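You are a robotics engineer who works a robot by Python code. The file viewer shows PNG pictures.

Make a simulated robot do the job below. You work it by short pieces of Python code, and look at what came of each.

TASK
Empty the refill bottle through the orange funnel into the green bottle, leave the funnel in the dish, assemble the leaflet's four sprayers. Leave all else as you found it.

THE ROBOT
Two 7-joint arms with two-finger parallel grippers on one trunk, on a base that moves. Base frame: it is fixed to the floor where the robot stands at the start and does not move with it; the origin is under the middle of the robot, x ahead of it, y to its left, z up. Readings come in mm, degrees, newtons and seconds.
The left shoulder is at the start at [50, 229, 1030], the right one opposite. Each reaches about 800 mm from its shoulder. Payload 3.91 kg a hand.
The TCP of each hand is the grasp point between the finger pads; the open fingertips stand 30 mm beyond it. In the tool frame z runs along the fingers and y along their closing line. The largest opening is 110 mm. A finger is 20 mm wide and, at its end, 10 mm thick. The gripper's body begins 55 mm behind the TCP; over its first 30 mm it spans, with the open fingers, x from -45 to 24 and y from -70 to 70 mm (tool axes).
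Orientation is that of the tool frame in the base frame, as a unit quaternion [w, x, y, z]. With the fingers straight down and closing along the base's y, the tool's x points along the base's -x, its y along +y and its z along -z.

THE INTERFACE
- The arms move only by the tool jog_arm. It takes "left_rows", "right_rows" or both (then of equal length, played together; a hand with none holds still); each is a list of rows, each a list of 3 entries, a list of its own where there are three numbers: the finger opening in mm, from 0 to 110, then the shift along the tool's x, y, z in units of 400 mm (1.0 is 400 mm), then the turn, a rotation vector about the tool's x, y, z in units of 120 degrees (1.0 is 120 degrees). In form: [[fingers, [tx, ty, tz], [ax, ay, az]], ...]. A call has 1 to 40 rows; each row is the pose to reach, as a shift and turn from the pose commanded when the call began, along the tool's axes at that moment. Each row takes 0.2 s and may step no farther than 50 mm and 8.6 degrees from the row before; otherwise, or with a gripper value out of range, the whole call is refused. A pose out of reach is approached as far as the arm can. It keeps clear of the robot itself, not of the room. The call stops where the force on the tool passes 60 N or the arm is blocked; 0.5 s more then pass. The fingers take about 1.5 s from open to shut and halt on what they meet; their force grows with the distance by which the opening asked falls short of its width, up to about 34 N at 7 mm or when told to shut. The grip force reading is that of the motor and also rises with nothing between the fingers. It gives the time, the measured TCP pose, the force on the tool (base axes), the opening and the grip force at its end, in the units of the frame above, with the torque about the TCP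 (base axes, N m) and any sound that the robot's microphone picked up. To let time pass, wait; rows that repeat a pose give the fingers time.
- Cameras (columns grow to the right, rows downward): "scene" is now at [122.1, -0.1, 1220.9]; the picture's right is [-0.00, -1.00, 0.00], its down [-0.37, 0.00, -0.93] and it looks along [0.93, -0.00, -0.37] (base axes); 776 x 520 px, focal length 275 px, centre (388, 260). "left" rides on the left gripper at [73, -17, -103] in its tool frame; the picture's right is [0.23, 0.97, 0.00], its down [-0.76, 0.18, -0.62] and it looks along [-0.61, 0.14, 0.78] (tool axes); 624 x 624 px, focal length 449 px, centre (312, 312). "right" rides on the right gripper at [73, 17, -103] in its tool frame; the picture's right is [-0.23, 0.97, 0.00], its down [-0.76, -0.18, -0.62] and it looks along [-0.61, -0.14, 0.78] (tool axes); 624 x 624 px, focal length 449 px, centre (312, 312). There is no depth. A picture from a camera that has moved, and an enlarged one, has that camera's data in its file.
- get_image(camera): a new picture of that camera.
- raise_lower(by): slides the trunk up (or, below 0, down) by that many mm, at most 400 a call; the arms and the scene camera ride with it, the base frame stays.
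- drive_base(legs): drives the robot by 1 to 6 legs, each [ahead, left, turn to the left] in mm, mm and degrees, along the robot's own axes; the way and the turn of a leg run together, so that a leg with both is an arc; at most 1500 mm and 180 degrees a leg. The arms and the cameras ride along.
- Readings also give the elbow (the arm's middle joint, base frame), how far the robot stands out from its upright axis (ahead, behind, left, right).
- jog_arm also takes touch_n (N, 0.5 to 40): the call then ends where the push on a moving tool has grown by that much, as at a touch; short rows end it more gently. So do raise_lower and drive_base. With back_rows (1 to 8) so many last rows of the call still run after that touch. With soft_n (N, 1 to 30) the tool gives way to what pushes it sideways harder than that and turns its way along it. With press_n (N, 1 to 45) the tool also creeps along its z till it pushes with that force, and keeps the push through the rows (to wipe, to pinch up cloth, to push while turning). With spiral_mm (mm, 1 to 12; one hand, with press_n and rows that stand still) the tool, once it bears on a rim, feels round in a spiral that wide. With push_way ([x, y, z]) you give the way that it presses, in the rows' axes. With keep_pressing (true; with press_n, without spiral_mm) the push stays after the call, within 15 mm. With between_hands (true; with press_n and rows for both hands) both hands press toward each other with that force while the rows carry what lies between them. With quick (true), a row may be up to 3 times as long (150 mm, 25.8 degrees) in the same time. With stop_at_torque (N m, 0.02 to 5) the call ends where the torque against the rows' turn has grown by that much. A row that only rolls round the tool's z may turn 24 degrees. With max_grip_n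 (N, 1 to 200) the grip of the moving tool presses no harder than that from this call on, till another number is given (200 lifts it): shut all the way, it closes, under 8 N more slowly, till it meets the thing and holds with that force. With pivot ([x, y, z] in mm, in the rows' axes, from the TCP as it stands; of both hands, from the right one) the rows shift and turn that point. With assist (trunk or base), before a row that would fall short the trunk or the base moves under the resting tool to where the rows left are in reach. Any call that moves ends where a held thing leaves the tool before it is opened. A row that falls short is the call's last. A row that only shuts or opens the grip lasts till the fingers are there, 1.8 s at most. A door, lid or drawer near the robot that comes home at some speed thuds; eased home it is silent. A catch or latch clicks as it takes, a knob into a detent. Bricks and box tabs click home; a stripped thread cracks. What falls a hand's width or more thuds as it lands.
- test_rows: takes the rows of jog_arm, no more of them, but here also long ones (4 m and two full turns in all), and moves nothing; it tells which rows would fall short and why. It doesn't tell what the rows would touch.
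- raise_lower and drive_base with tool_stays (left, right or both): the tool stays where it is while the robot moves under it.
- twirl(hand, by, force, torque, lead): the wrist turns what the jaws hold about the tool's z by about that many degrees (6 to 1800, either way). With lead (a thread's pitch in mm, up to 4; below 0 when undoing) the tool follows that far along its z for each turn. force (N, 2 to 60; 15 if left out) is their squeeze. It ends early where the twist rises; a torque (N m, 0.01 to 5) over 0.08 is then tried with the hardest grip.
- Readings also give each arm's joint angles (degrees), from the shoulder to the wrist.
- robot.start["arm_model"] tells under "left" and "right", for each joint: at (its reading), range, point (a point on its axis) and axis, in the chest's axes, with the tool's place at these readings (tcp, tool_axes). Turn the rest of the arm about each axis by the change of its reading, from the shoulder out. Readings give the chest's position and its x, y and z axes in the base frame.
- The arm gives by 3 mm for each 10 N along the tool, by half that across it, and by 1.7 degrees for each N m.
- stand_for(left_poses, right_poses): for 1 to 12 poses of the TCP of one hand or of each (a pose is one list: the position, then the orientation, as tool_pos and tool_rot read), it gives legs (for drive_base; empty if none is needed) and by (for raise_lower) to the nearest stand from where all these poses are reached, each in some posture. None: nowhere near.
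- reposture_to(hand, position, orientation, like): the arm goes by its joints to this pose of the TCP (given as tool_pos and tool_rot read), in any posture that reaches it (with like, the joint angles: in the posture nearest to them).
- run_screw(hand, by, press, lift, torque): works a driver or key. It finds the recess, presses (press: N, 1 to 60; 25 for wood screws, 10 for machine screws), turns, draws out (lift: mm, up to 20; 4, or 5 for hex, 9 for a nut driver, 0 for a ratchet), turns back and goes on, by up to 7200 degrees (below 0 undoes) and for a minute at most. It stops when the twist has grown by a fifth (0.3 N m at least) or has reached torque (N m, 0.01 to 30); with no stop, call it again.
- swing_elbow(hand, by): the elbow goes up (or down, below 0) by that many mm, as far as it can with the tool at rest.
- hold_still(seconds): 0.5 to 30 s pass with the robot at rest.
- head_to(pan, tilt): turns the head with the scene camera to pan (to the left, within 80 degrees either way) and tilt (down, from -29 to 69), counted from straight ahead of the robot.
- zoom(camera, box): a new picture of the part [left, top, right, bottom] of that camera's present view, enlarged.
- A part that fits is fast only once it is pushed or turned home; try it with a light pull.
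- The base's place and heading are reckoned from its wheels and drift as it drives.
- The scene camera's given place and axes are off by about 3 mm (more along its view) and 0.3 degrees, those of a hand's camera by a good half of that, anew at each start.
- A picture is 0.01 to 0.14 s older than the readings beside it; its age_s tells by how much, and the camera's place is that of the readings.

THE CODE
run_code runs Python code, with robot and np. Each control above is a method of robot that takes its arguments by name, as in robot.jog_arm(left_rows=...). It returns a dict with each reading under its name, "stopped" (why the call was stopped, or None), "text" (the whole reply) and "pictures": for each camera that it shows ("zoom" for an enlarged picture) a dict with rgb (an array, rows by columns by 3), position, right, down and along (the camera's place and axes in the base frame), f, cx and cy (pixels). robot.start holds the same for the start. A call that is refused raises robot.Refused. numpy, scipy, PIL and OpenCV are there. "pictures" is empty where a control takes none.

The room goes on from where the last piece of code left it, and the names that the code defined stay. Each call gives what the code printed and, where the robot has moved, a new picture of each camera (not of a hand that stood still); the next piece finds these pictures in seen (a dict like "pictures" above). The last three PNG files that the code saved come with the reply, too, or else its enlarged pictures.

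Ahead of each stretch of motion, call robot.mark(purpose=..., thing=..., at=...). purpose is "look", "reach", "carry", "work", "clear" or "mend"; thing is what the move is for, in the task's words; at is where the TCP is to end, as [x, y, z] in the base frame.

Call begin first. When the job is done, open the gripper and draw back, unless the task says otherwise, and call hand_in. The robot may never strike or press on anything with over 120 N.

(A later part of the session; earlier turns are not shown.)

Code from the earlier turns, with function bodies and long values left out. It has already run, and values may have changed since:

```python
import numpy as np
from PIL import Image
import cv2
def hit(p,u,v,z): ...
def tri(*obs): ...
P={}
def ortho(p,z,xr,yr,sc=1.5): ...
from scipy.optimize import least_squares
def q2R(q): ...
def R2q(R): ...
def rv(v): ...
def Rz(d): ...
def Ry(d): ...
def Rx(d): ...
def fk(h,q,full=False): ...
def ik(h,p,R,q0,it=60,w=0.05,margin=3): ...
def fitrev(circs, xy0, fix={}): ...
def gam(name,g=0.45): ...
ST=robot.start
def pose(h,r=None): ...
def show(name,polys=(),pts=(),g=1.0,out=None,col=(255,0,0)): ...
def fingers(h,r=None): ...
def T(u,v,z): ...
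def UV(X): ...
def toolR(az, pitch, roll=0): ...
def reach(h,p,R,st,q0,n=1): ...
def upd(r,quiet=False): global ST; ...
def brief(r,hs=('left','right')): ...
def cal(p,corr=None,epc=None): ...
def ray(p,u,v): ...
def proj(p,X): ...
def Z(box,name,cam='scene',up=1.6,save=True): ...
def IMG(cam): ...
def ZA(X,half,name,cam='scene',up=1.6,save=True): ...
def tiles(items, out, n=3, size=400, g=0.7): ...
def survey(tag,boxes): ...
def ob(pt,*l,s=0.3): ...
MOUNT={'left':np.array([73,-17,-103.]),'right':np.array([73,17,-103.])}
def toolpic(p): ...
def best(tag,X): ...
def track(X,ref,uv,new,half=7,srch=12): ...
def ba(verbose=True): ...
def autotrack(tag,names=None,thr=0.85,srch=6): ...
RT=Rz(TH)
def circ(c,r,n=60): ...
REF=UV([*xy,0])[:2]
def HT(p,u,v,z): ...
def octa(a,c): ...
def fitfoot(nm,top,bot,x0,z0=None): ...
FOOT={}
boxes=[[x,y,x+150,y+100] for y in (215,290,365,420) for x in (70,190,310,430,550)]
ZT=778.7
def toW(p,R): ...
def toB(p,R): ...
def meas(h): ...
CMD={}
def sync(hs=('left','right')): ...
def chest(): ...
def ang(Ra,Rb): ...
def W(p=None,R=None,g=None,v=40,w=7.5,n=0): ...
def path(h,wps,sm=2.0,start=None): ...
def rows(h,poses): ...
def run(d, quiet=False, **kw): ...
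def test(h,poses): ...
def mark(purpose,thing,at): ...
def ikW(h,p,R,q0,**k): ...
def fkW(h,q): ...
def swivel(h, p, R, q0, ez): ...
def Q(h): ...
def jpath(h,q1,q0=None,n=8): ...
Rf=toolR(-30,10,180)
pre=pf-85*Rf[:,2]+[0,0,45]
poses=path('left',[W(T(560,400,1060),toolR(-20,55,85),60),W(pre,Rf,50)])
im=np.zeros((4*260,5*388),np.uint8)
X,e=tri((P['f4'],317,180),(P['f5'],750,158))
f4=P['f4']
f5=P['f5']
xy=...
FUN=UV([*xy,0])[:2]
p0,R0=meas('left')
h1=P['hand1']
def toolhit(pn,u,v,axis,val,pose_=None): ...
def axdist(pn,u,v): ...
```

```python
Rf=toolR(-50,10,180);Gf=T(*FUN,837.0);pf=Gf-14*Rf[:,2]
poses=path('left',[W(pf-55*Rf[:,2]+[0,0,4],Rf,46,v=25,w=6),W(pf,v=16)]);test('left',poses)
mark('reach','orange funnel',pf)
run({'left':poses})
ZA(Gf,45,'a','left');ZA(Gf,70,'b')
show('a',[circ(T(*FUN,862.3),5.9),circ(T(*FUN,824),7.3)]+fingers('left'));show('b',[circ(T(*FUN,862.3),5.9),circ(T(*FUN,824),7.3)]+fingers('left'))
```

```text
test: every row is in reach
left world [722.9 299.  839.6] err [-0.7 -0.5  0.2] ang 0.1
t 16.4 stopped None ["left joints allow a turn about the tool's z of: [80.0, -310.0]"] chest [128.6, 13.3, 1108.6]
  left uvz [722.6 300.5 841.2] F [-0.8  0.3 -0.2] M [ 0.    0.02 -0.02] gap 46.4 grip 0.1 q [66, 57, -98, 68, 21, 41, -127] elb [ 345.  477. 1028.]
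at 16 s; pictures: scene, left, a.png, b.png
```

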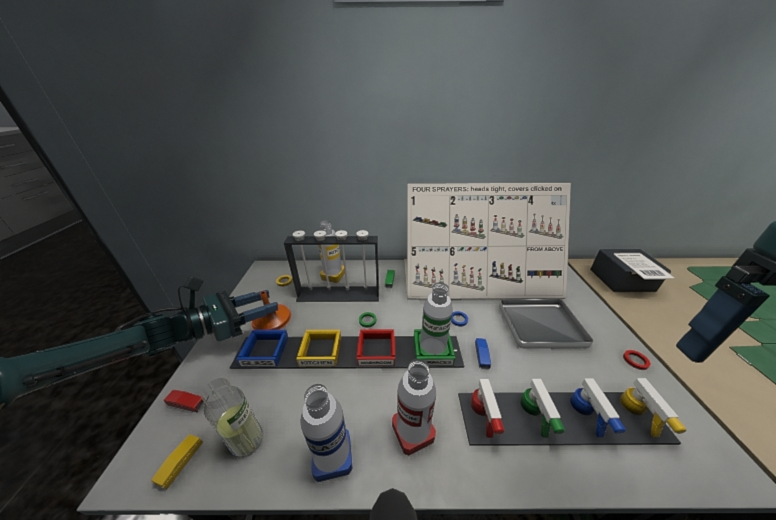

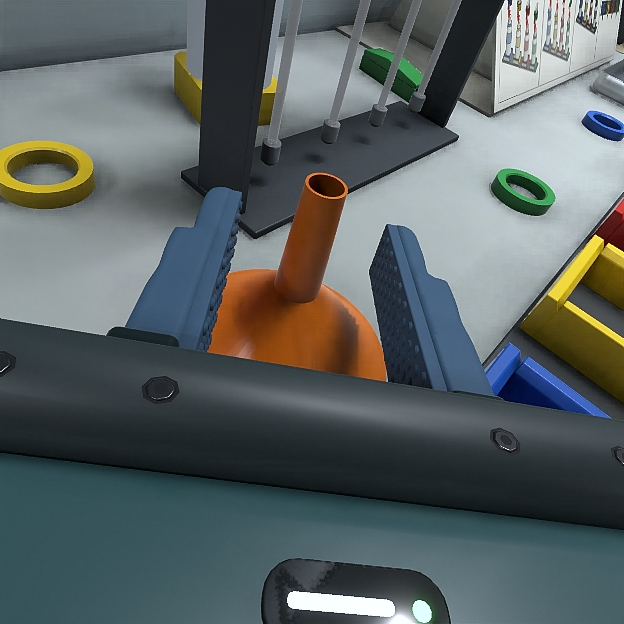

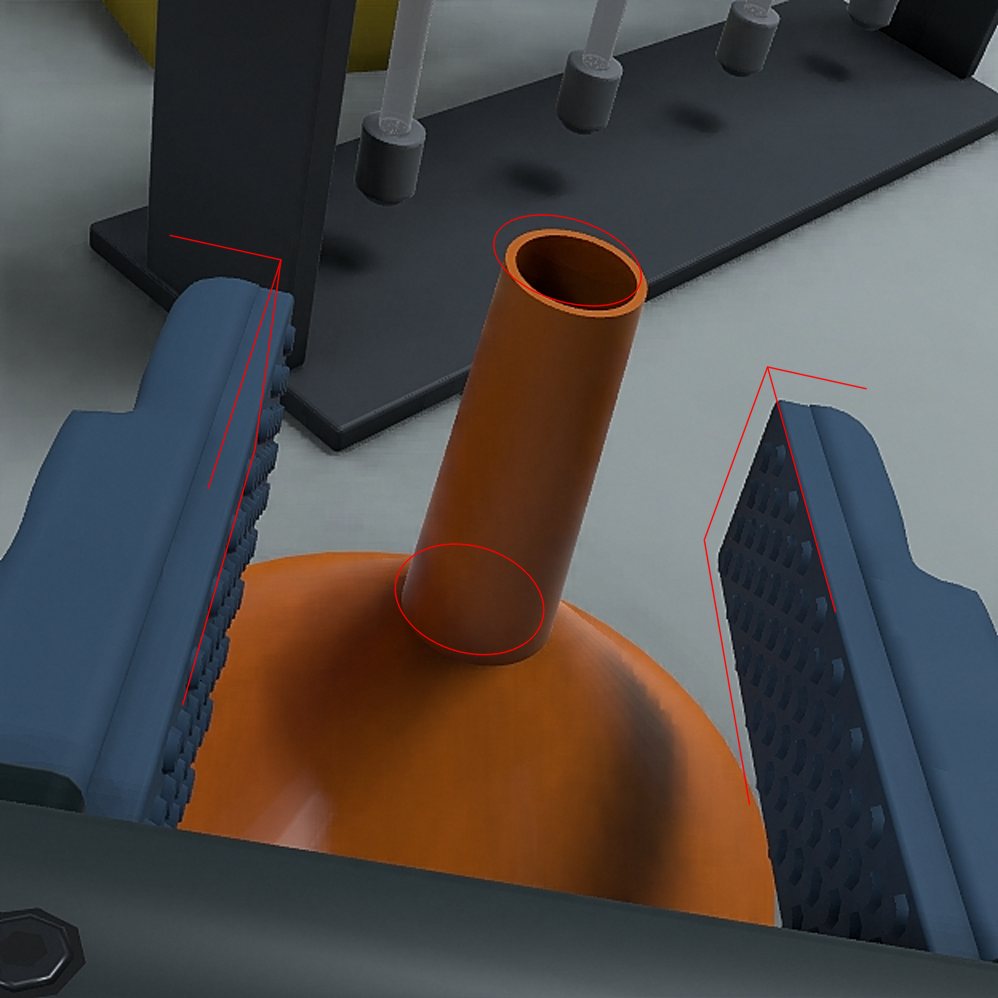

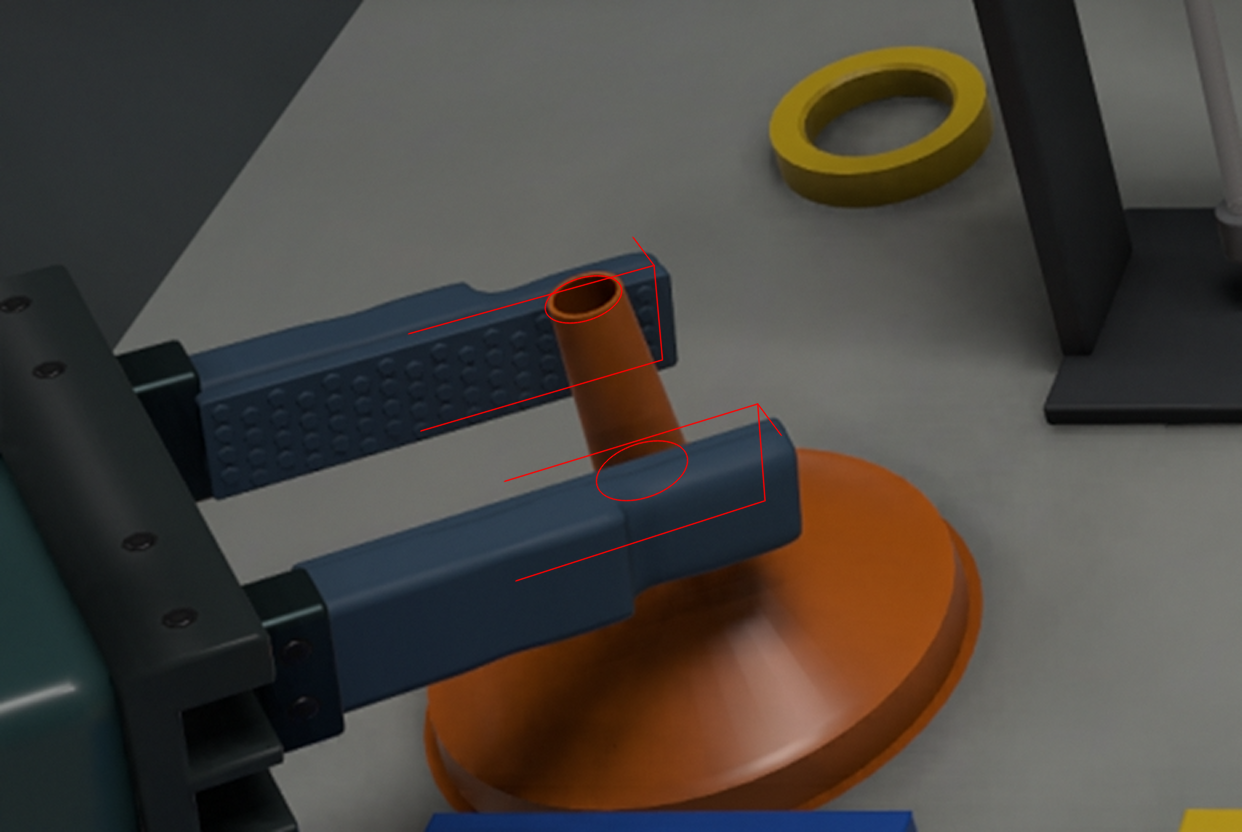

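```python
def grip(h,g,n=None,**kw):
    p,R=CMD[h]
    if n: kw['max_grip_n']=n
    return run({h:[(p,R,g)]},**kw)
mark('reach','orange funnel',CMD['left'][0])
r=grip('left',0,18)
assert 9<r['left_finger_gap']<17
pg,Rg=CMD['left'];Gt=Rg.T@(T(*FUN,862.4)-pg);At=Rg.T@[0,0,1];print('tip in tool',Gt,At)
Rp=toolR(-80,-10,0);print(Rp@At)
NG=np.array([635.5,-94.5]);ZN=958.5
ph=T(*NG,ZN+14)-Rp@Gt
poses=path('left',[W(pg+T(-15,5,75),v=25),W(T(675,190,1020),toolR(-64,1,100)),W(ph+T(0,35,22),Rp),W(ph,v=15)],sm=3);print(len(poses));test('left',poses)
q=Q('left')
for p,R,g in poses[::5]:
    q,e,_=ikW('left',p,R,q,w=0);print(UV(p).round(0),q.round(0),UV(fkW('left',q)[2][3]).round(0))
```

```text
left world [723.1 298.6 839.6] err [-0.3 -0.7  0.1] ang 0.2
t 18.2 stopped None ["left joints allow a turn about the tool's z of: [80.0, -310.0]"] chest [128.6, 13.3, 1108.6]
  left uvz [722.6 300.2 841.1] F [-0.   0.6  0.6] M [-0.03  0.    0.02] gap 13.8 grip 16.5 q [66, 57, -98, 68, 21, 41, -127] elb [ 345.  477. 1028.]
tip in tool [24.91 -0.47  9.54] [ 0.98  0.   -0.17]
[ 0. -0. -1.]
34
test: every row is in reach
[722. 299. 844.] [  66.   58.  -98.   69.   21.   41. -127.] [ 347.  479. 1032.]
[704. 290. 927.] [  81.   66. -105.   83.   15.   35. -107.] [ 322.  504. 1080.]
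[689. 238. 976.] [  92.   64. -113.   90.   18.   37.  -69.] [ 331.  500. 1107.]
[ 674.  182. 1018.] [  98.   61. -117.   96.   29.   36.  -40.] [ 345.  491. 1124.]
[ 659.  100. 1019.] [ 100.   51. -121.   97.   39.   36.  -13.] [ 388.  458. 1137.]
[ 644.   16. 1018.] [  98.   39. -120.   96.   53.   38.   10.] [ 432.  410. 1132.]
[ 634.  -62. 1007.] [  91.   28. -116.   92.   65.   39.   23.] [ 464.  355. 1105.]
at 18 s; pictures: scene, left
```

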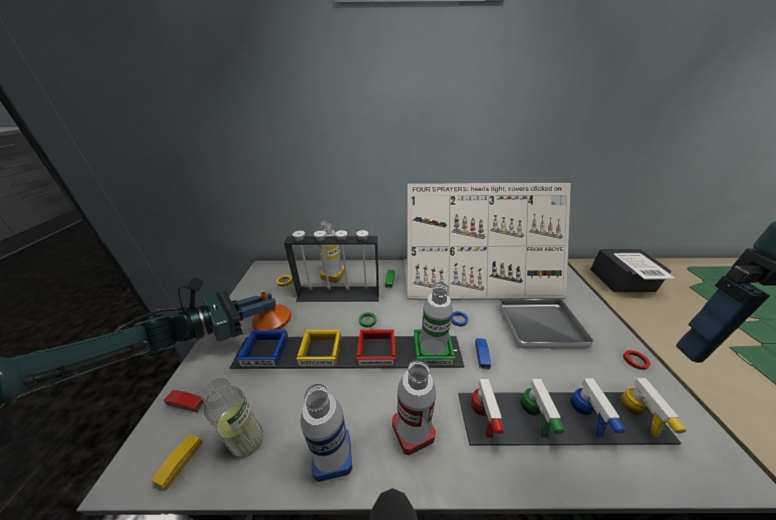

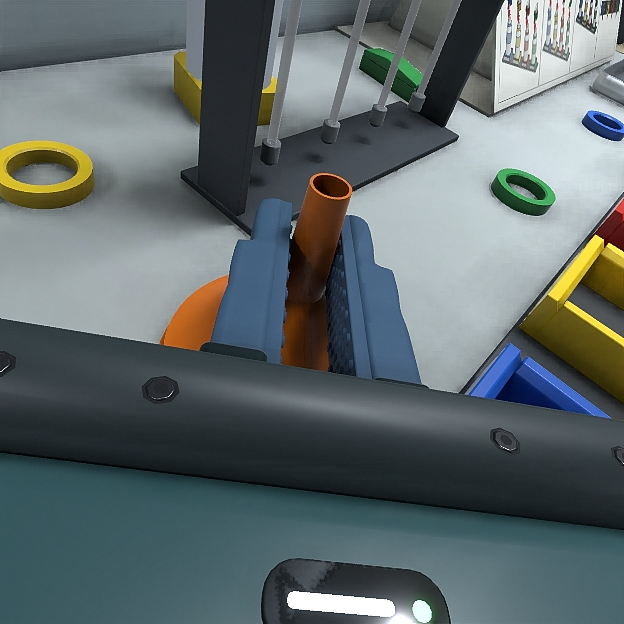

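```python
mark('carry','orange funnel',ph)
run({'left':poses})
ZA(T(*NG,ZN+5),40,'a','left');ZA(T(*NG,ZN+20),60,'b');ZA(CMD['left'][0]-90*Rp[:,2],110,'hand2');gam('hand2',0.6)
show('a',[circ(T(*NG,ZN),14)]);show('b',[circ(T(*NG,ZN),14)])
```

```text
left world [632.6 -81.2 994.1] err [-0.9 -0.3 -1.3] ang 0.3
t 25.3 stopped None ["left joints allow a turn about the tool's z of: [280.0, -150.0]"] chest [128.6, 14.3, 1112.5]
  left uvz [632.5 -80.7 993.7] F [0.5 0.7 0.4] M [ 0.    0.   -0.01] gap 13.8 grip 16.0 q [88, 25, -115, 89, 65, 38, 22] elb [ 466.  340. 1093.]
at 25 s; pictures: scene, left, hand2.png, a.png, b.png
```

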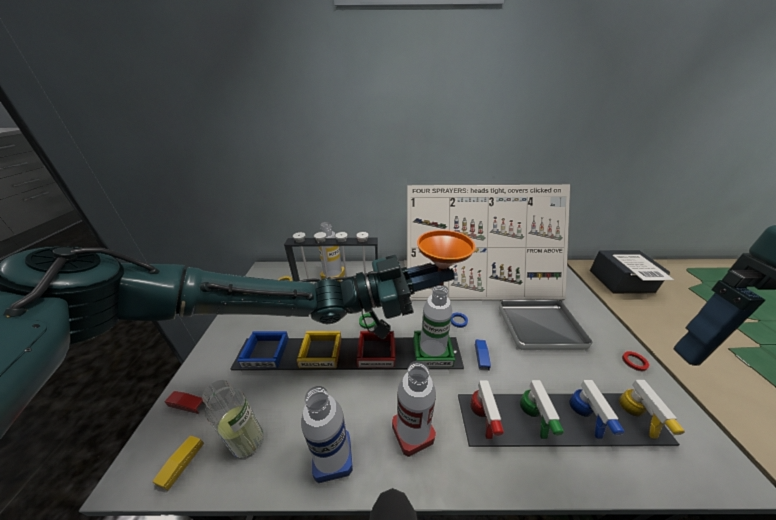

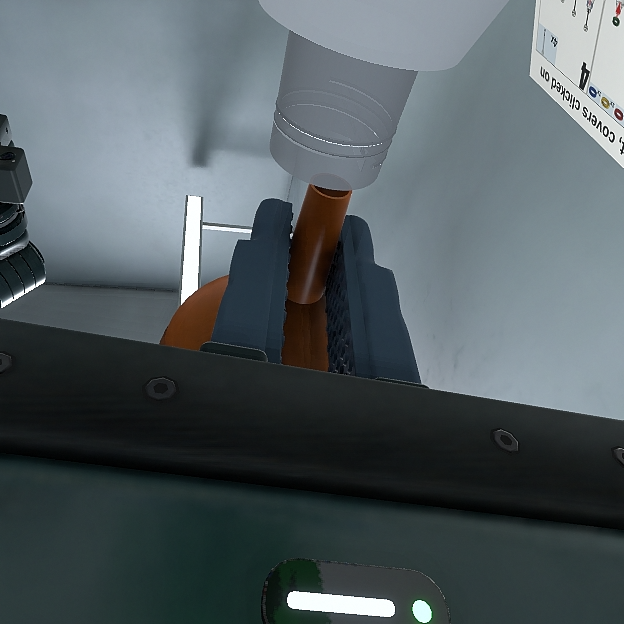

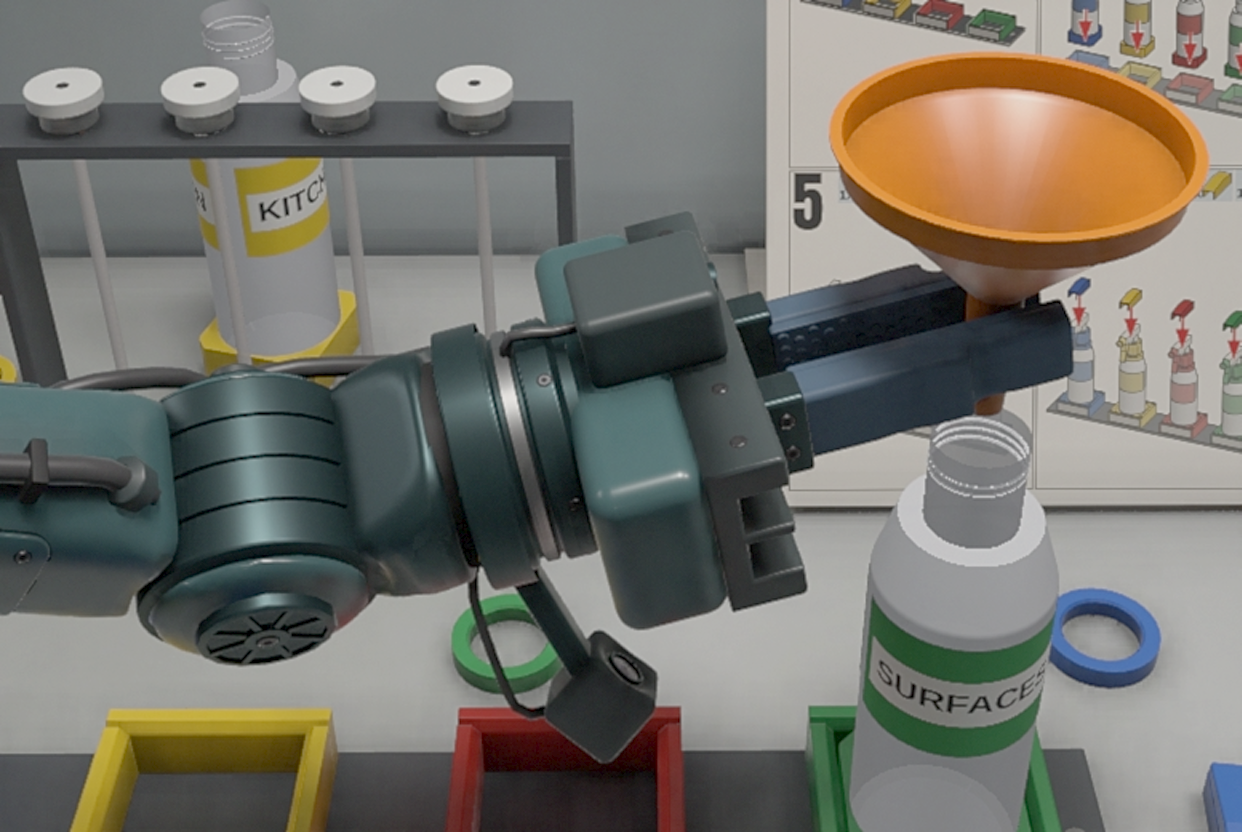

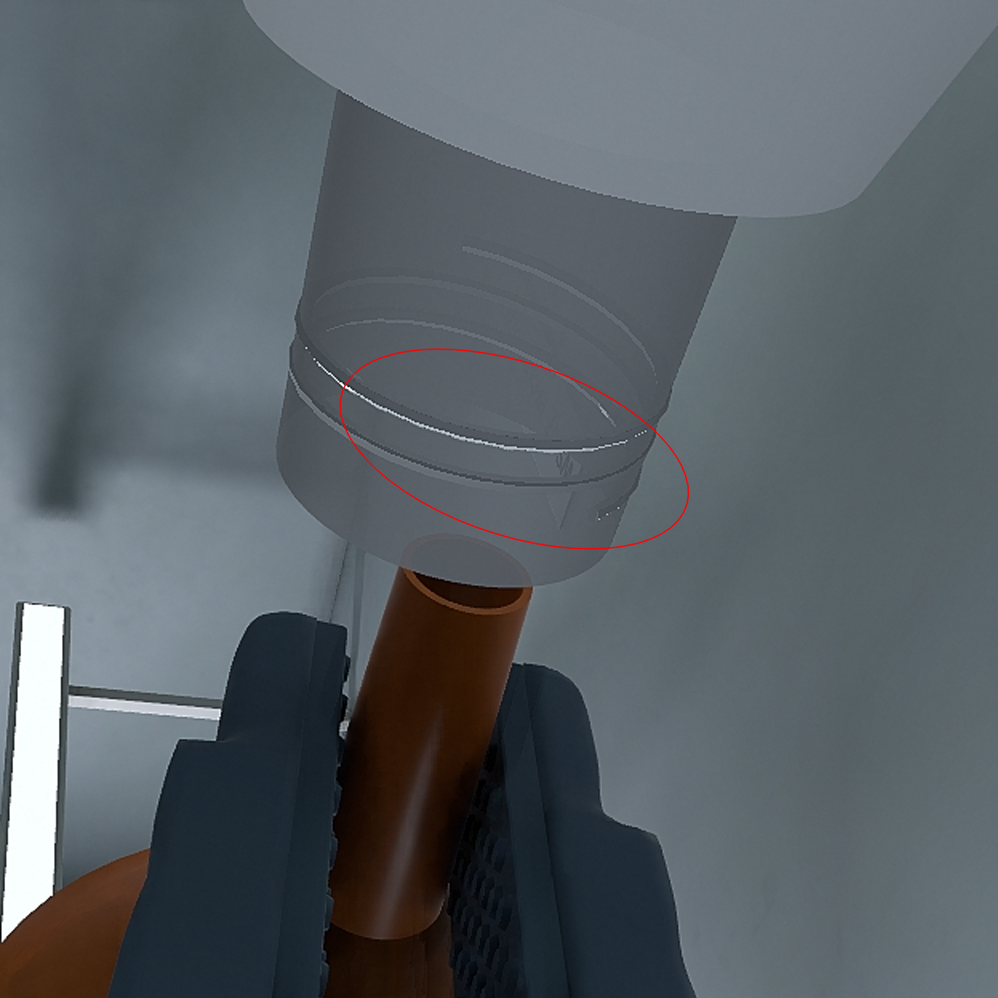

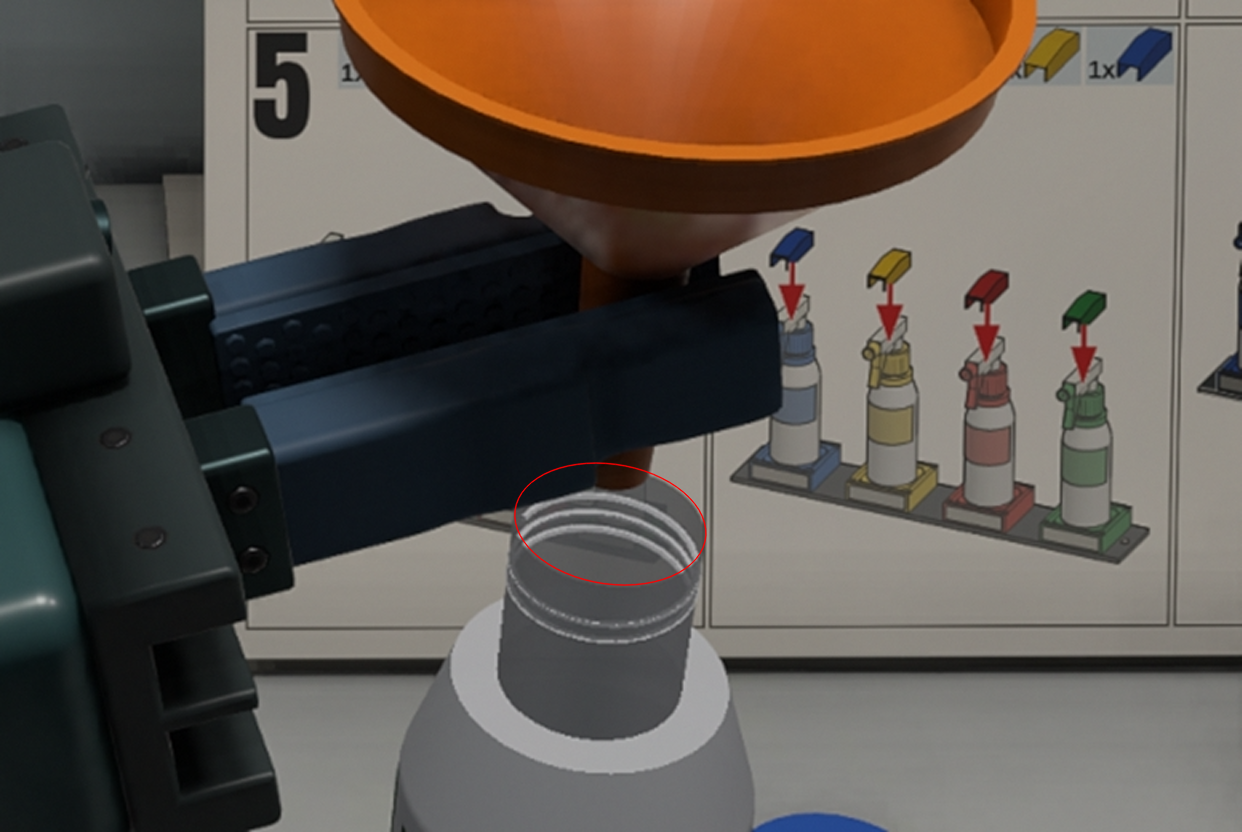

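```python
a=P['a'];b=P['b']
def fitcirc(obs,x0,r=None,z=None):
    def res(x):
        out=[]
        for p,pts in obs:
            C=proj(p,circ([x[0],x[1],z or x[2]],r or x[3],360));c=cal(p);s=((np.array([x[0],x[1],z or x[2]])-c['position'])@c['along'])/p['f']
            for uv in pts:
                d=C-uv;i=np.argmin((d[:-1]**2).sum(1));t=C[i+1]-C[i-1 if i else -2];t/=np.linalg.norm(t);out.append((d[i,0]*t[1]-d[i,1]*t[0])*s)
        return np.r_[out,1e-4*(x-x00)]
    x00=np.r_[x0,r or 14].astype(float);s=least_squares(res,x00);x=s.x
    if z: x[2]=z
    print('circle',UV(x[:3]),'r %.2f rms %.2f'%(r or x[3],np.std(s.fun)));return x[:3]
la=[(276,452),(290,495),(340,537),(400,565),(460,581),(520,587),(575,577),(606,553)]
lb=[(511,525),(560,580),(620,588),(680,573),(702,535),(680,496),(650,478)]
Xn=fitcirc([(a,la)],T(*NG,ZN),14.0)
Xn2=fitcirc([(a,la),(b,[(511,525),(702,535),(680,496),(650,478)])],T(*NG,ZN),14.0)
Xt=fitcirc([(a,[(399,563),(420,540),(460,535),(505,555),(531,590),(490,614),(440,601)])],T(*NG,ZN+14),5.9)
pm,Rm=meas('left');print('expected tip',UV(pm+Rm@Gt))
print([HT('b',u,v,930) for u,v in ((451,662),(729,690))])
fitcirc([(b,[(451,662),(480,725),(540,762),(610,773),(690,752),(729,690)])],T(*NG,930),21.0)
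```

```text
circle [631.38 -95.96 963.39] r 14.00 rms 0.08
circle [630.59 -93.03 961.41] r 14.00 rms 0.17
circle [636.48 -99.99 974.23] r 5.90 rms 0.11
expected tip [634.45 -94.8  971.16]
[array([636.56, -73.16, 930.  ]), array([ 629.96, -114.56,  930.  ])]
circle [634.39 -94.08 928.98] r 21.00 rms 0.07
at 25 s; pictures: none, as the robot has not moved
```

```python
p,R=CMD['left'];pt=p+T(-4.6,0,-19.5)
mark('carry','orange funnel',pt)
run({'left':path('left',[W(p+T(-4.6,0,-4),v=5),W(pt,v=5)],sm=1)},touch_n=3)
ZA(T(*NG,ZN+5),40,'a','left');ZA(T(*NG,ZN+20),60,'b')
```

```text
left world [629.  -81.4 975. ] err [ 0.3 -0.4 -0.5] ang 0.2
t 26.8 stopped None ["left joints allow a turn about the tool's z of: [280.0, -150.0]"] chest [128.8, 13.6, 1107.6]
  left uvz [629.2 -81.2 975.6] F [ 0.9 -0.1 -0.2] M [-0.04  0.03 -0.02] gap 13.8 grip 16.1 q [87, 24, -117, 89, 66, 40, 20] elb [ 469.  339. 1084.]
at 27 s; pictures: scene, left, a.png, b.png
```

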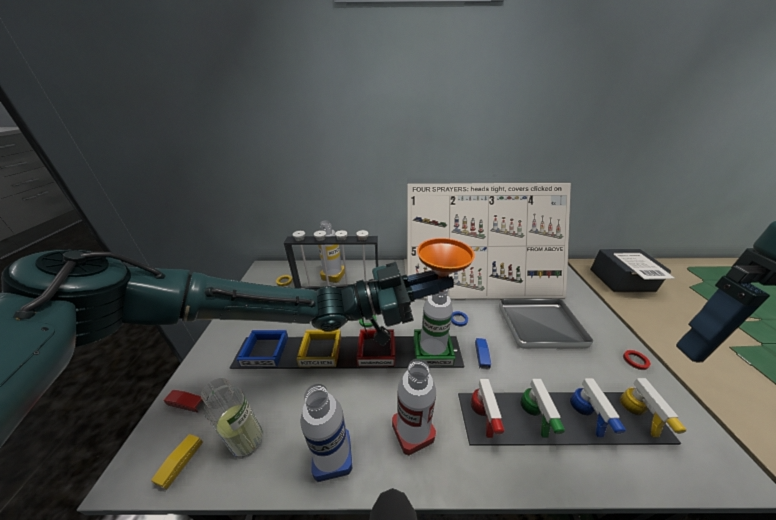

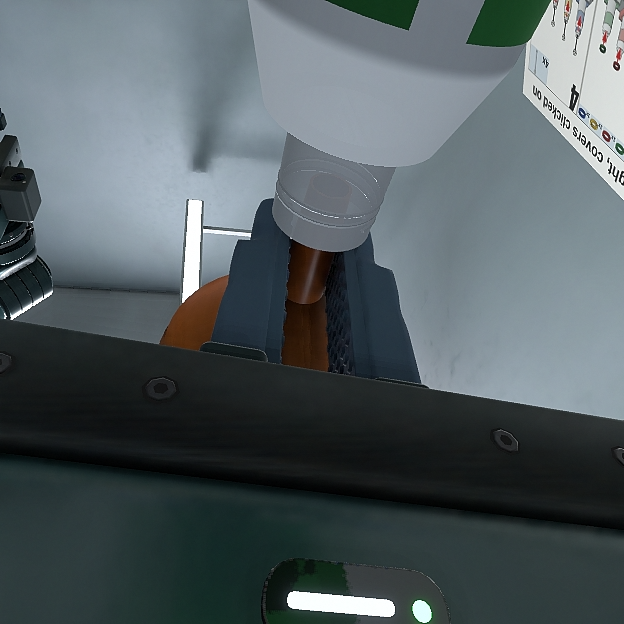

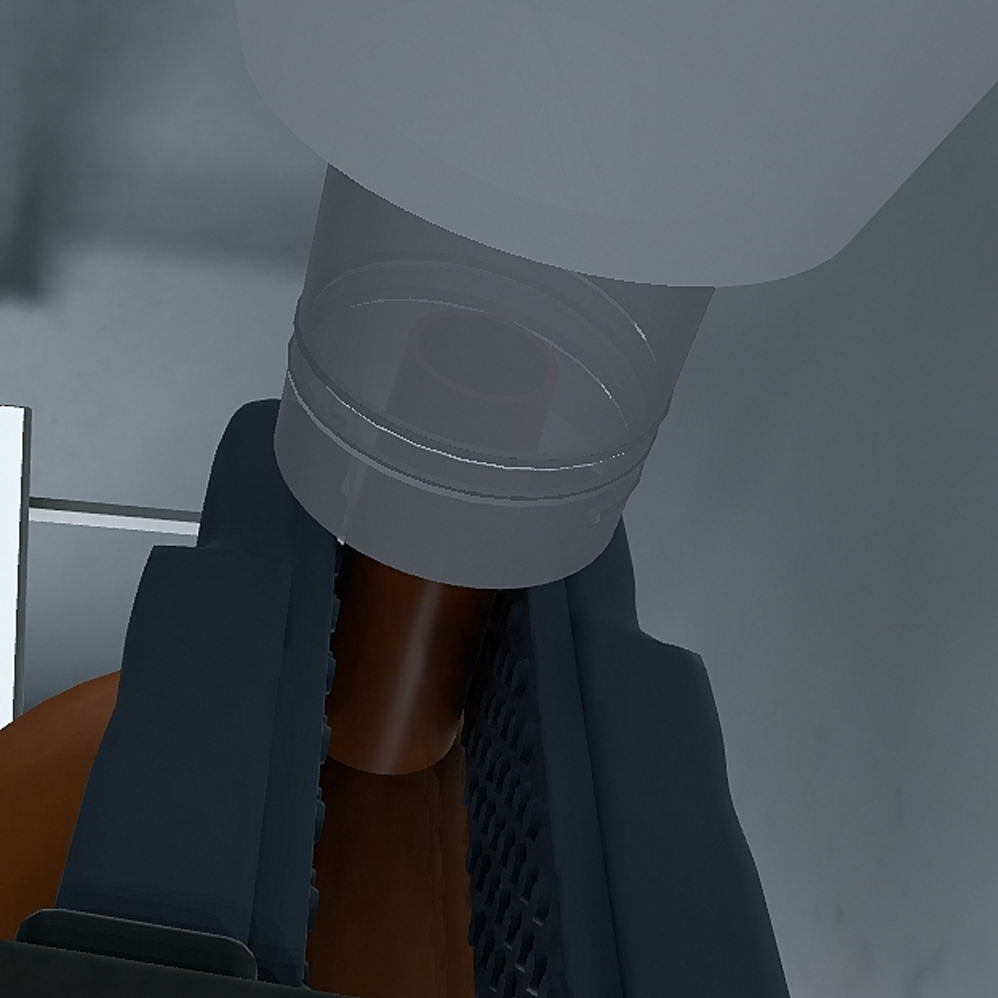

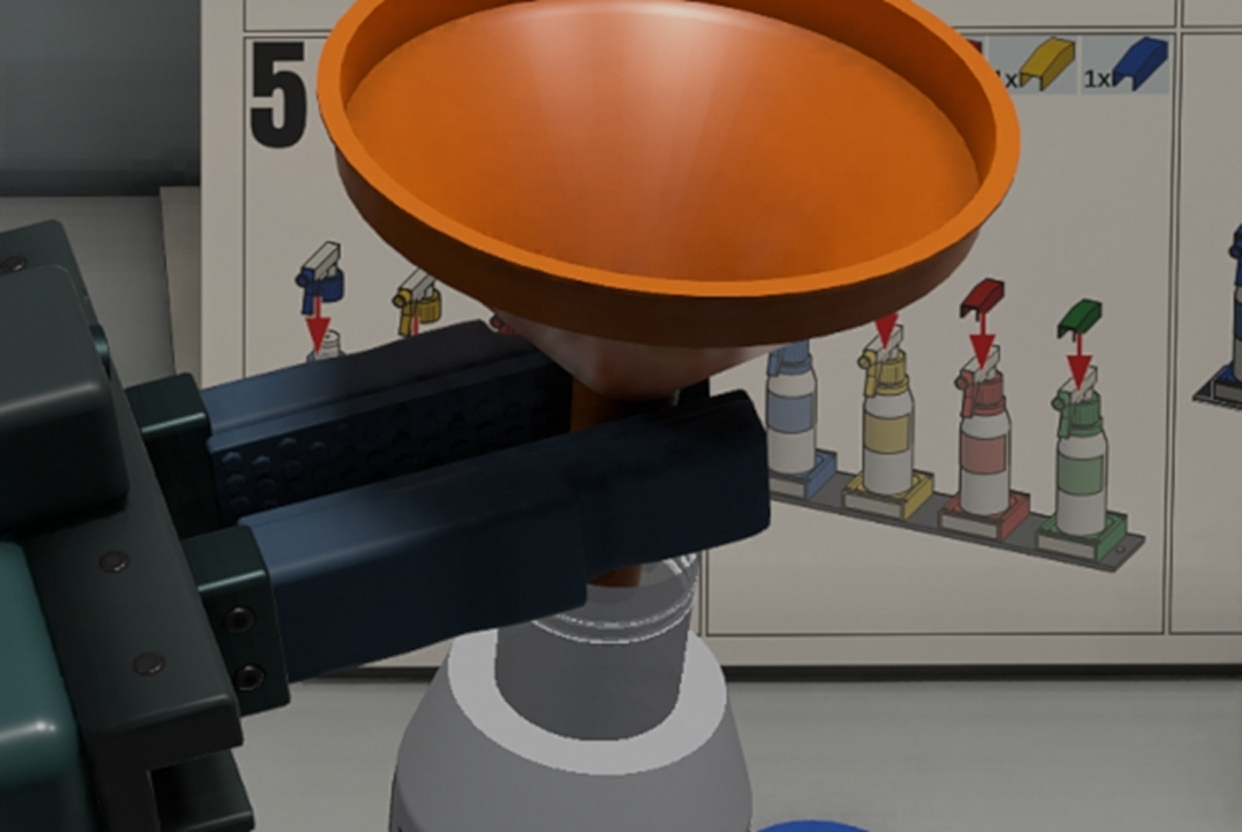

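```python
p,R=CMD['left']
poses=[(p+[0,0,-dz],R,g) for g,dz in ((19,0),(25,0),(31,0),(38,0),(44,2),(50,5),(57,9),(66,12),(76,13),(86,13))]
mark('clear','orange funnel',p+[0,0,-13])
run({'left':poses})
ZA(T(*NG,ZN+15),50,'a','left');ZA(T(*NG,ZN+10),60,'b')
```

```text
left world [627.7 -81.5 963.4] err [-1.1 -0.4  1.1] ang 0.1
t 30.0 stopped None ["left joints allow a turn about the tool's z of: [280.0, -150.0]"] chest [128.7, 13.6, 1107.6]
  left uvz [627.5 -81.2 963.5] F [ 0.2  0.3 -0.7] M [-0.   -0.01  0.02] gap 86.0 grip 0.1 q [86, 24, -117, 88, 65, 41, 19] elb [ 470.  335. 1075.]
at 30 s; pictures: scene, left, a.png, b.png
```

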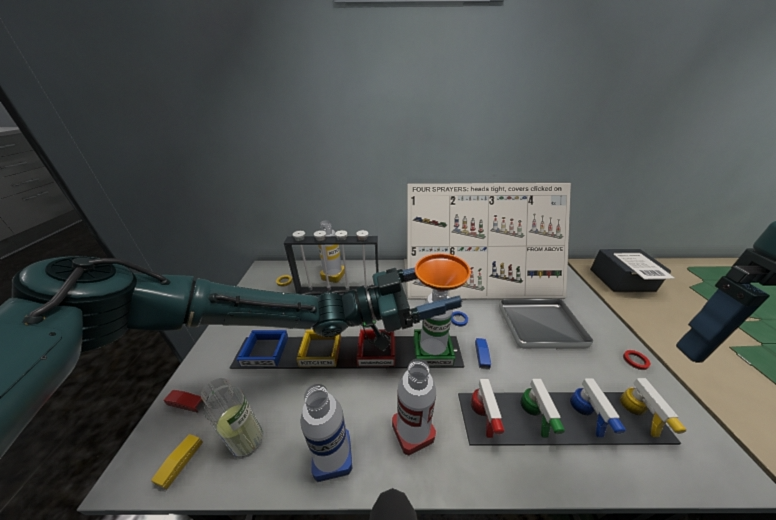

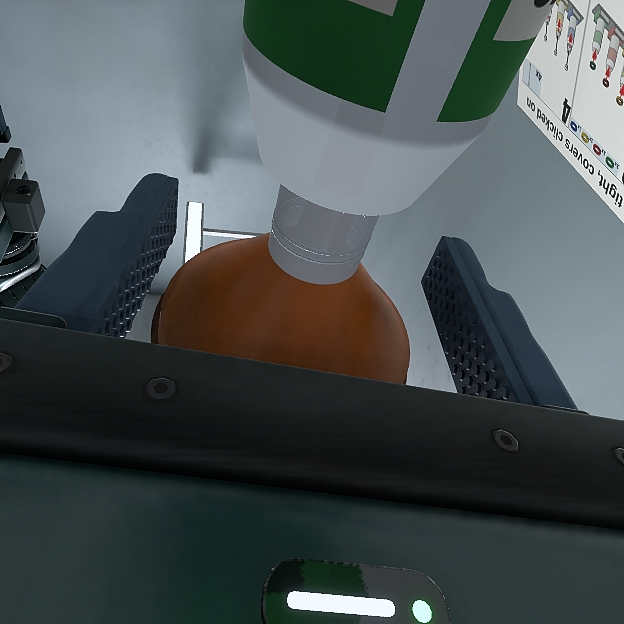

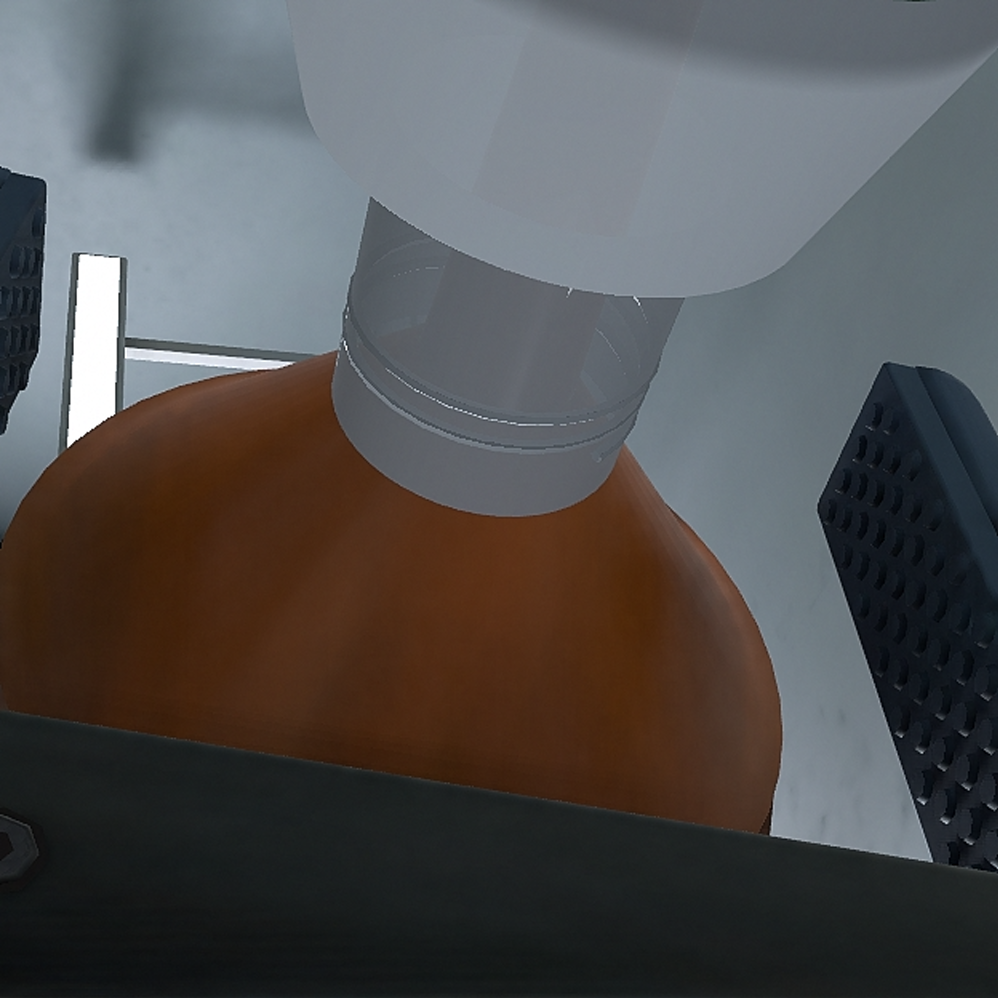

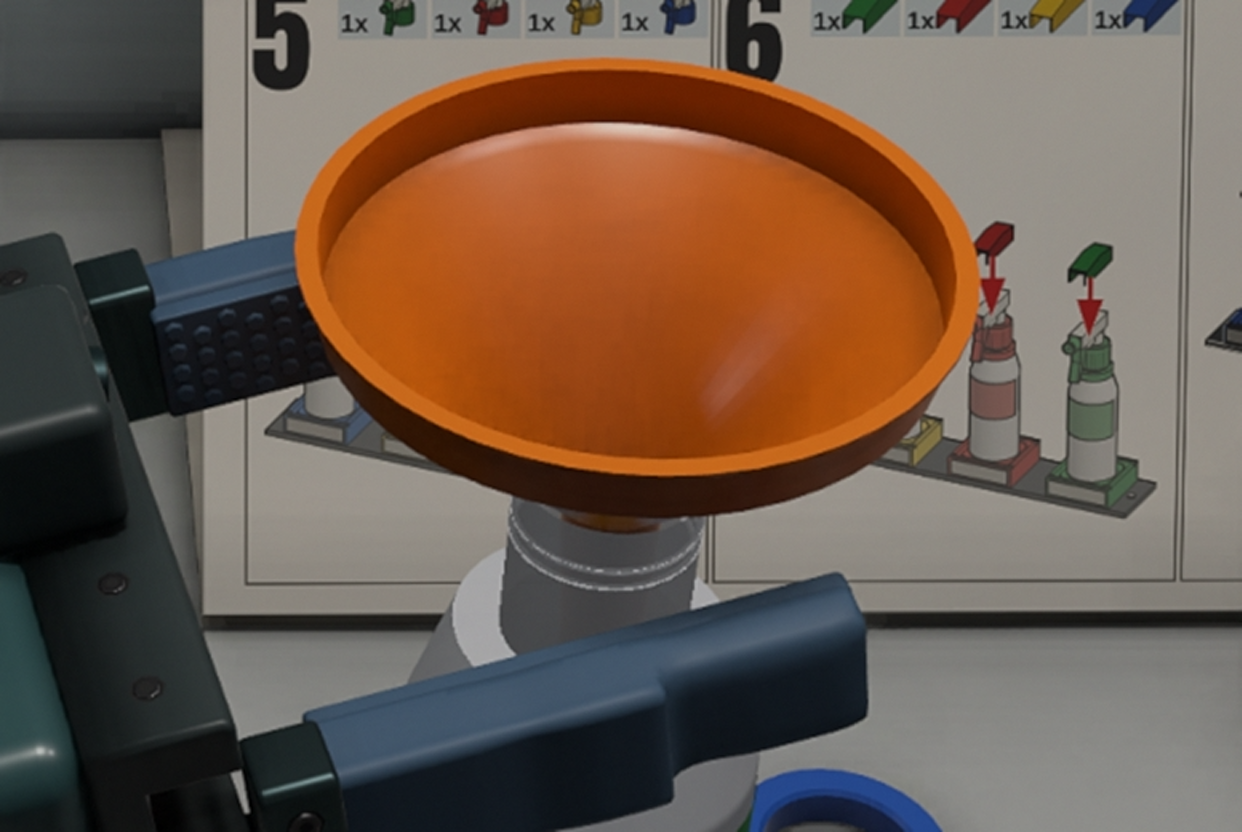

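```python
def circ3(c,n,r,N=360):
    n=n/np.linalg.norm(n);e1=np.cross(n,[0,1,0.]);e1/=np.linalg.norm(e1);e2=np.cross(n,e1);a=np.linspace(0,2*np.pi,N+1)
    return c+r*(np.outer(np.cos(a),e1)+np.outer(np.sin(a),e2))
def cres(p,C,pts):
    c=cal(p);s=((C.mean(0)-c['position'])@c['along'])/p['f'];C=proj(p,C);out=[]
    for uv in pts:
        d=C-uv;i=np.argmin((d[:-1]**2).sum(1));t=C[i+1]-C[i-1 if i else -2];t/=np.linalg.norm(t);out.append((d[i,0]*t[1]-d[i,1]*t[0])*s)
    return out
rim=[(294,250),(330,158),(450,84),(620,58),(780,86),(920,180),(980,290),(930,395),(800,455),(660,475),(500,450),(360,370)]
s=least_squares(lambda x:cres(P['b'],circ3(x[:3],np.array([x[3],x[4],1]),46.3),rim),np.r_[T(*NG,1000),0,0]);print(UV(s.x[:3]),np.degrees(UV([s.x[3],s.x[4],0])),np.std(s.fun))
RIMC=s.x[:3].copy();RIMN=np.array([s.x[3],s.x[4],1]);RIMN/=np.linalg.norm(RIMN)
# ---- clearance model (table frame)
def boxpts(x,y,z,d=8):
    g=np.stack(np.meshgrid(*[np.linspace(a,b,max(2,int(np.ceil((b-a)/d))+1)) for a,b in (x,y,z)]),-1).reshape(-1,3)
    m=(g==[x[0],y[0],z[0]]).any(1)|(g==[x[1],y[1],z[1]]).any(1);return g[m]
def cylpts(r,z0,z1,d=10):
    a=np.linspace(0,2*np.pi,max(8,int(2*np.pi*r/d)),endpoint=False);return np.array([[r*np.cos(t),r*np.sin(t),z] for t in a for z in np.linspace(z0,z1,max(2,int(abs(z1-z0)/d)+1))])
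def handpts(h):
    cy=MOUNT[h][1]*1.13
    sph=np.random.RandomState(0).randn(250,3);sph=sph/np.linalg.norm(sph,axis=1)[:,None]*47+[0,0,-190]
    return np.vstack([boxpts((-22,22),(-59,59),(-101,-55)),boxpts((-45,-22),(-20,20),(-97,-60)),cylpts(35,-101,-165),sph,boxpts((60,100),(cy-20,cy+20),(-132,-93)),boxpts((30,88),(cy*.7-6,cy*.7+6),(-142,-110))])
HP={h:handpts(h) for h in MOUNT}
def fingpts(g): return np.vstack([b*[1,s,1] for s in (1,-1) for b in (boxpts((-10,10),(g/2,g/2+10),(8,30),5),boxpts((-10,10),(g/2,g/2+15),(-55,8)))])
def sdbox(c,hs,R=np.eye(3)):
    def f(X):
        q=np.abs((X-c)@R)-hs;return np.linalg.norm(np.maximum(q,0),axis=1)+np.minimum(q.max(1),0)
    return f
def BOX(u,v,z): return sdbox(np.array([np.mean(u),np.mean(v),np.mean(z)]),np.array([np.ptp(u),np.ptp(v),np.ptp(z)])/2)
def CYL(c,r,z0,z1):
    def f(X):
        q=np.stack([np.hypot(X[:,0]-c[0],X[:,1]-c[1])-r,np.abs(X[:,2]-(z0+z1)/2)-(z1-z0)/2],1);return np.linalg.norm(np.maximum(q,0),axis=1)+np.minimum(q.max(1),0)
    return f
def UN(*fs): return lambda X:np.min([f(X) for f in fs],0)
def BOT(c,z): return UN(CYL(c,38,z,z+22),CYL(c,28,z,z+135),CYL(c,22,z,z+147),CYL(c,14.5,z,z+177))
SOCK={'blue':np.array([634,265.5]),'yellow':np.array([634,145.7]),'red':np.array([634,25.8]),'green':np.array([634,-94.])}
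OB={'table':BOX((372,990),(-562,436),(750,ZT)),'wall':BOX((1000,1100),(-2000,800),(0,2000)),'holder':BOX((596,672),(-134,305),(ZT,808.5)),
 'rack':UN(BOX((794,851),(25,246),(ZT,783)),BOX((806,841),(25,32),(ZT,951)),BOX((806,841),(239,246),(ZT,951)),BOX((806,841),(25,246),(943,951))),
 'tubes':UN(BOX((808,839),(46,226),(950,968)),BOX((818,829),(55,216),(790,950))),
 'leaflet':sdbox(np.array([878,-260,908.]),np.array([3,210,156.]),Ry(31)),'leaffoot':BOX((798,988),(-470,-50),(ZT,783)),
 'green':BOT(SOCK['green'],783),'blue':BOT(FOOT['blue'][:2],ZT),'red':BOT(FOOT['red'][:2],ZT),'yellow':BOT(FOOT['yellow'][:2],ZT),
 'refill':CYL(REF,26,ZT,927),'funnel':UN(CYL(UV(RIMC),47,RIMC[2]-12,RIMC[2]+3),CYL(UV(RIMC),30,RIMC[2]-28,RIMC[2])),'dish':BOX((639,780),(-445,-281),(ZT,799)),
 'heads':BOX((445,540),(-455,-140),(ZT,843)),'ycov':sdbox(np.array([430,325,787.]),np.array([33,11,9.]),Rz(-17)),'rcov':sdbox(np.array([523.5,372,787.]),np.array([33,11,9.]),Rz(77))}
def clear(h,poses,held=None,skip=(),qs=None,top=6,arm=True):
    res={};q=Q(h)
    for k,(p,R,g) in enumerate(poses):
        parts={'hand':HP[h]@R.T+p,'fing':fingpts(max(g,GW.get(h,0)))@R.T+p}
        if held is not None: parts['held']=held@R.T+p
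        rad={}
        if arm:
            if qs is None: q,e,ea=ikW(h,p,R,q,w=0,it=20)
            else: q=qs[k];e=0
            if e>3: res[('ik','err')]=min(res.get(('ik','err'),(0,0)),(-round(e),k))
            pts=fkW(h,q)[2];t=np.linspace(0,1,12)[:,None];parts['fore']=pts[3]+(pts[5]-pts[3])*t;rad['fore']=45
        for pn,X in parts.items():
            X=X@RT
            for on,f in OB.items():
                if on in skip: continue
                d=float(f(X).min())-rad.get(pn,0)
                if d<res.get((pn,on),(1e9,))[0]: res[(pn,on)]=(round(d),k)
    print('clear:',sorted([(v[0],k[0]+'-'+k[1],v[1]) for k,v in res.items()])[:top],'q end',q.round(0))
GW={}
Rr=toolR(-45,6,180);Gr=T(*REF,ZT+72);pr=Gr-3*Rr[:,2]
prer=pr-80*Rr[:,2]+[0,0,35]
p,R=CMD['left'];back=path('left',[W(p-85*R[:,2],v=25),W(T(590,130,1020),toolR(-65,0,0))])
clear('left',back)
qb=swivel('left',*back[-1][:2],Q('left'),1140)
qr=swivel('left',prer,Rr,np.array([78,92,-134,129,-119,-35,-11.]),1120)
swivel('left',pr,Rr,qr,1090)
qs=[qb+(qr-qb)*t for t in np.linspace(0,1,21)]
jpath('left',qr,qb);clear('left',[(*fkW('left',q)[:2],86) for q in qs],qs=qs)
```

```text
[ 629.64  -91.58 1002.45] [-2.02  1.96  0.  ] 0.3843832509115935
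clear: [(11, 'hand-refill', 9), (12, 'fing-funnel', 0), (22, 'hand-holder', 3), (23, 'fore-refill', 4), (25, 'fing-green', 0), (32, 'hand-funnel', 0)] q end [ 110.   65. -131.  118.   56.   28.   28.]
q [ 108.   65. -129.  118.   54.   27.   29.] err 0.0 elbow [ 322.  504. 1140.] wrist [ 510.  302. 1020.]
q [  77.  114. -130.  131. -153.  -38.   20.] err 0.0 elbow [  71.  519. 1120.] wrist [269. 427. 914.]
q [  84.   88. -144.  126. -115.  -40.  -15.] err 0.0 elbow [ 204.  538. 1089.] wrist [326. 371. 871.]
  tcp [ 590.  130. 1020.] z [ 0.42 -0.91  0.  ] cam [531. 216. 947.] elb [ 322.  504. 1140.]
  tcp [569. 159. 955.] z [ 0.43 -0.88 -0.21] cam [526. 268. 904.] elb [ 295.  517. 1123.]
  tcp [557. 199. 901.] z [ 0.49 -0.78 -0.38] cam [524. 320. 880.] elb [ 265.  528. 1110.]
  tcp [550. 244. 866.] z [ 0.6  -0.65 -0.47] cam [518. 367. 876.] elb [ 233.  535. 1100.]
  tcp [541. 285. 852.] z [ 0.72 -0.52 -0.46] cam [506. 401. 889.] elb [ 200.  539. 1096.]
  tcp [526. 313. 856.] z [ 0.81 -0.45 -0.37] cam [484. 418. 914.] elb [ 166.  539. 1095.]
  tcp [500. 323. 872.] z [ 0.85 -0.46 -0.25] cam [450. 417. 942.] elb [ 133.  536. 1099.]
  tcp [460. 315. 887.] z [ 0.82 -0.55 -0.14] cam [405. 399. 965.] elb [ 101.  529. 1108.]
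  tcp [403. 293. 894.] z [ 0.7 -0.7 -0.1] cam [348. 372. 978.] elb [  71.  519. 1120.]
clear: [(-18, 'hand-refill', 5), (-5, 'fing-refill', 6), (6, 'fing-rcov', 12), (11, 'fing-table', 11), (25, 'hand-ycov', 11), (31, 'fing-ycov', 10)] q end [  77.  114. -130.  131. -153.  -38.   20.]
at 30 s; pictures: none, as the robot has not moved
```

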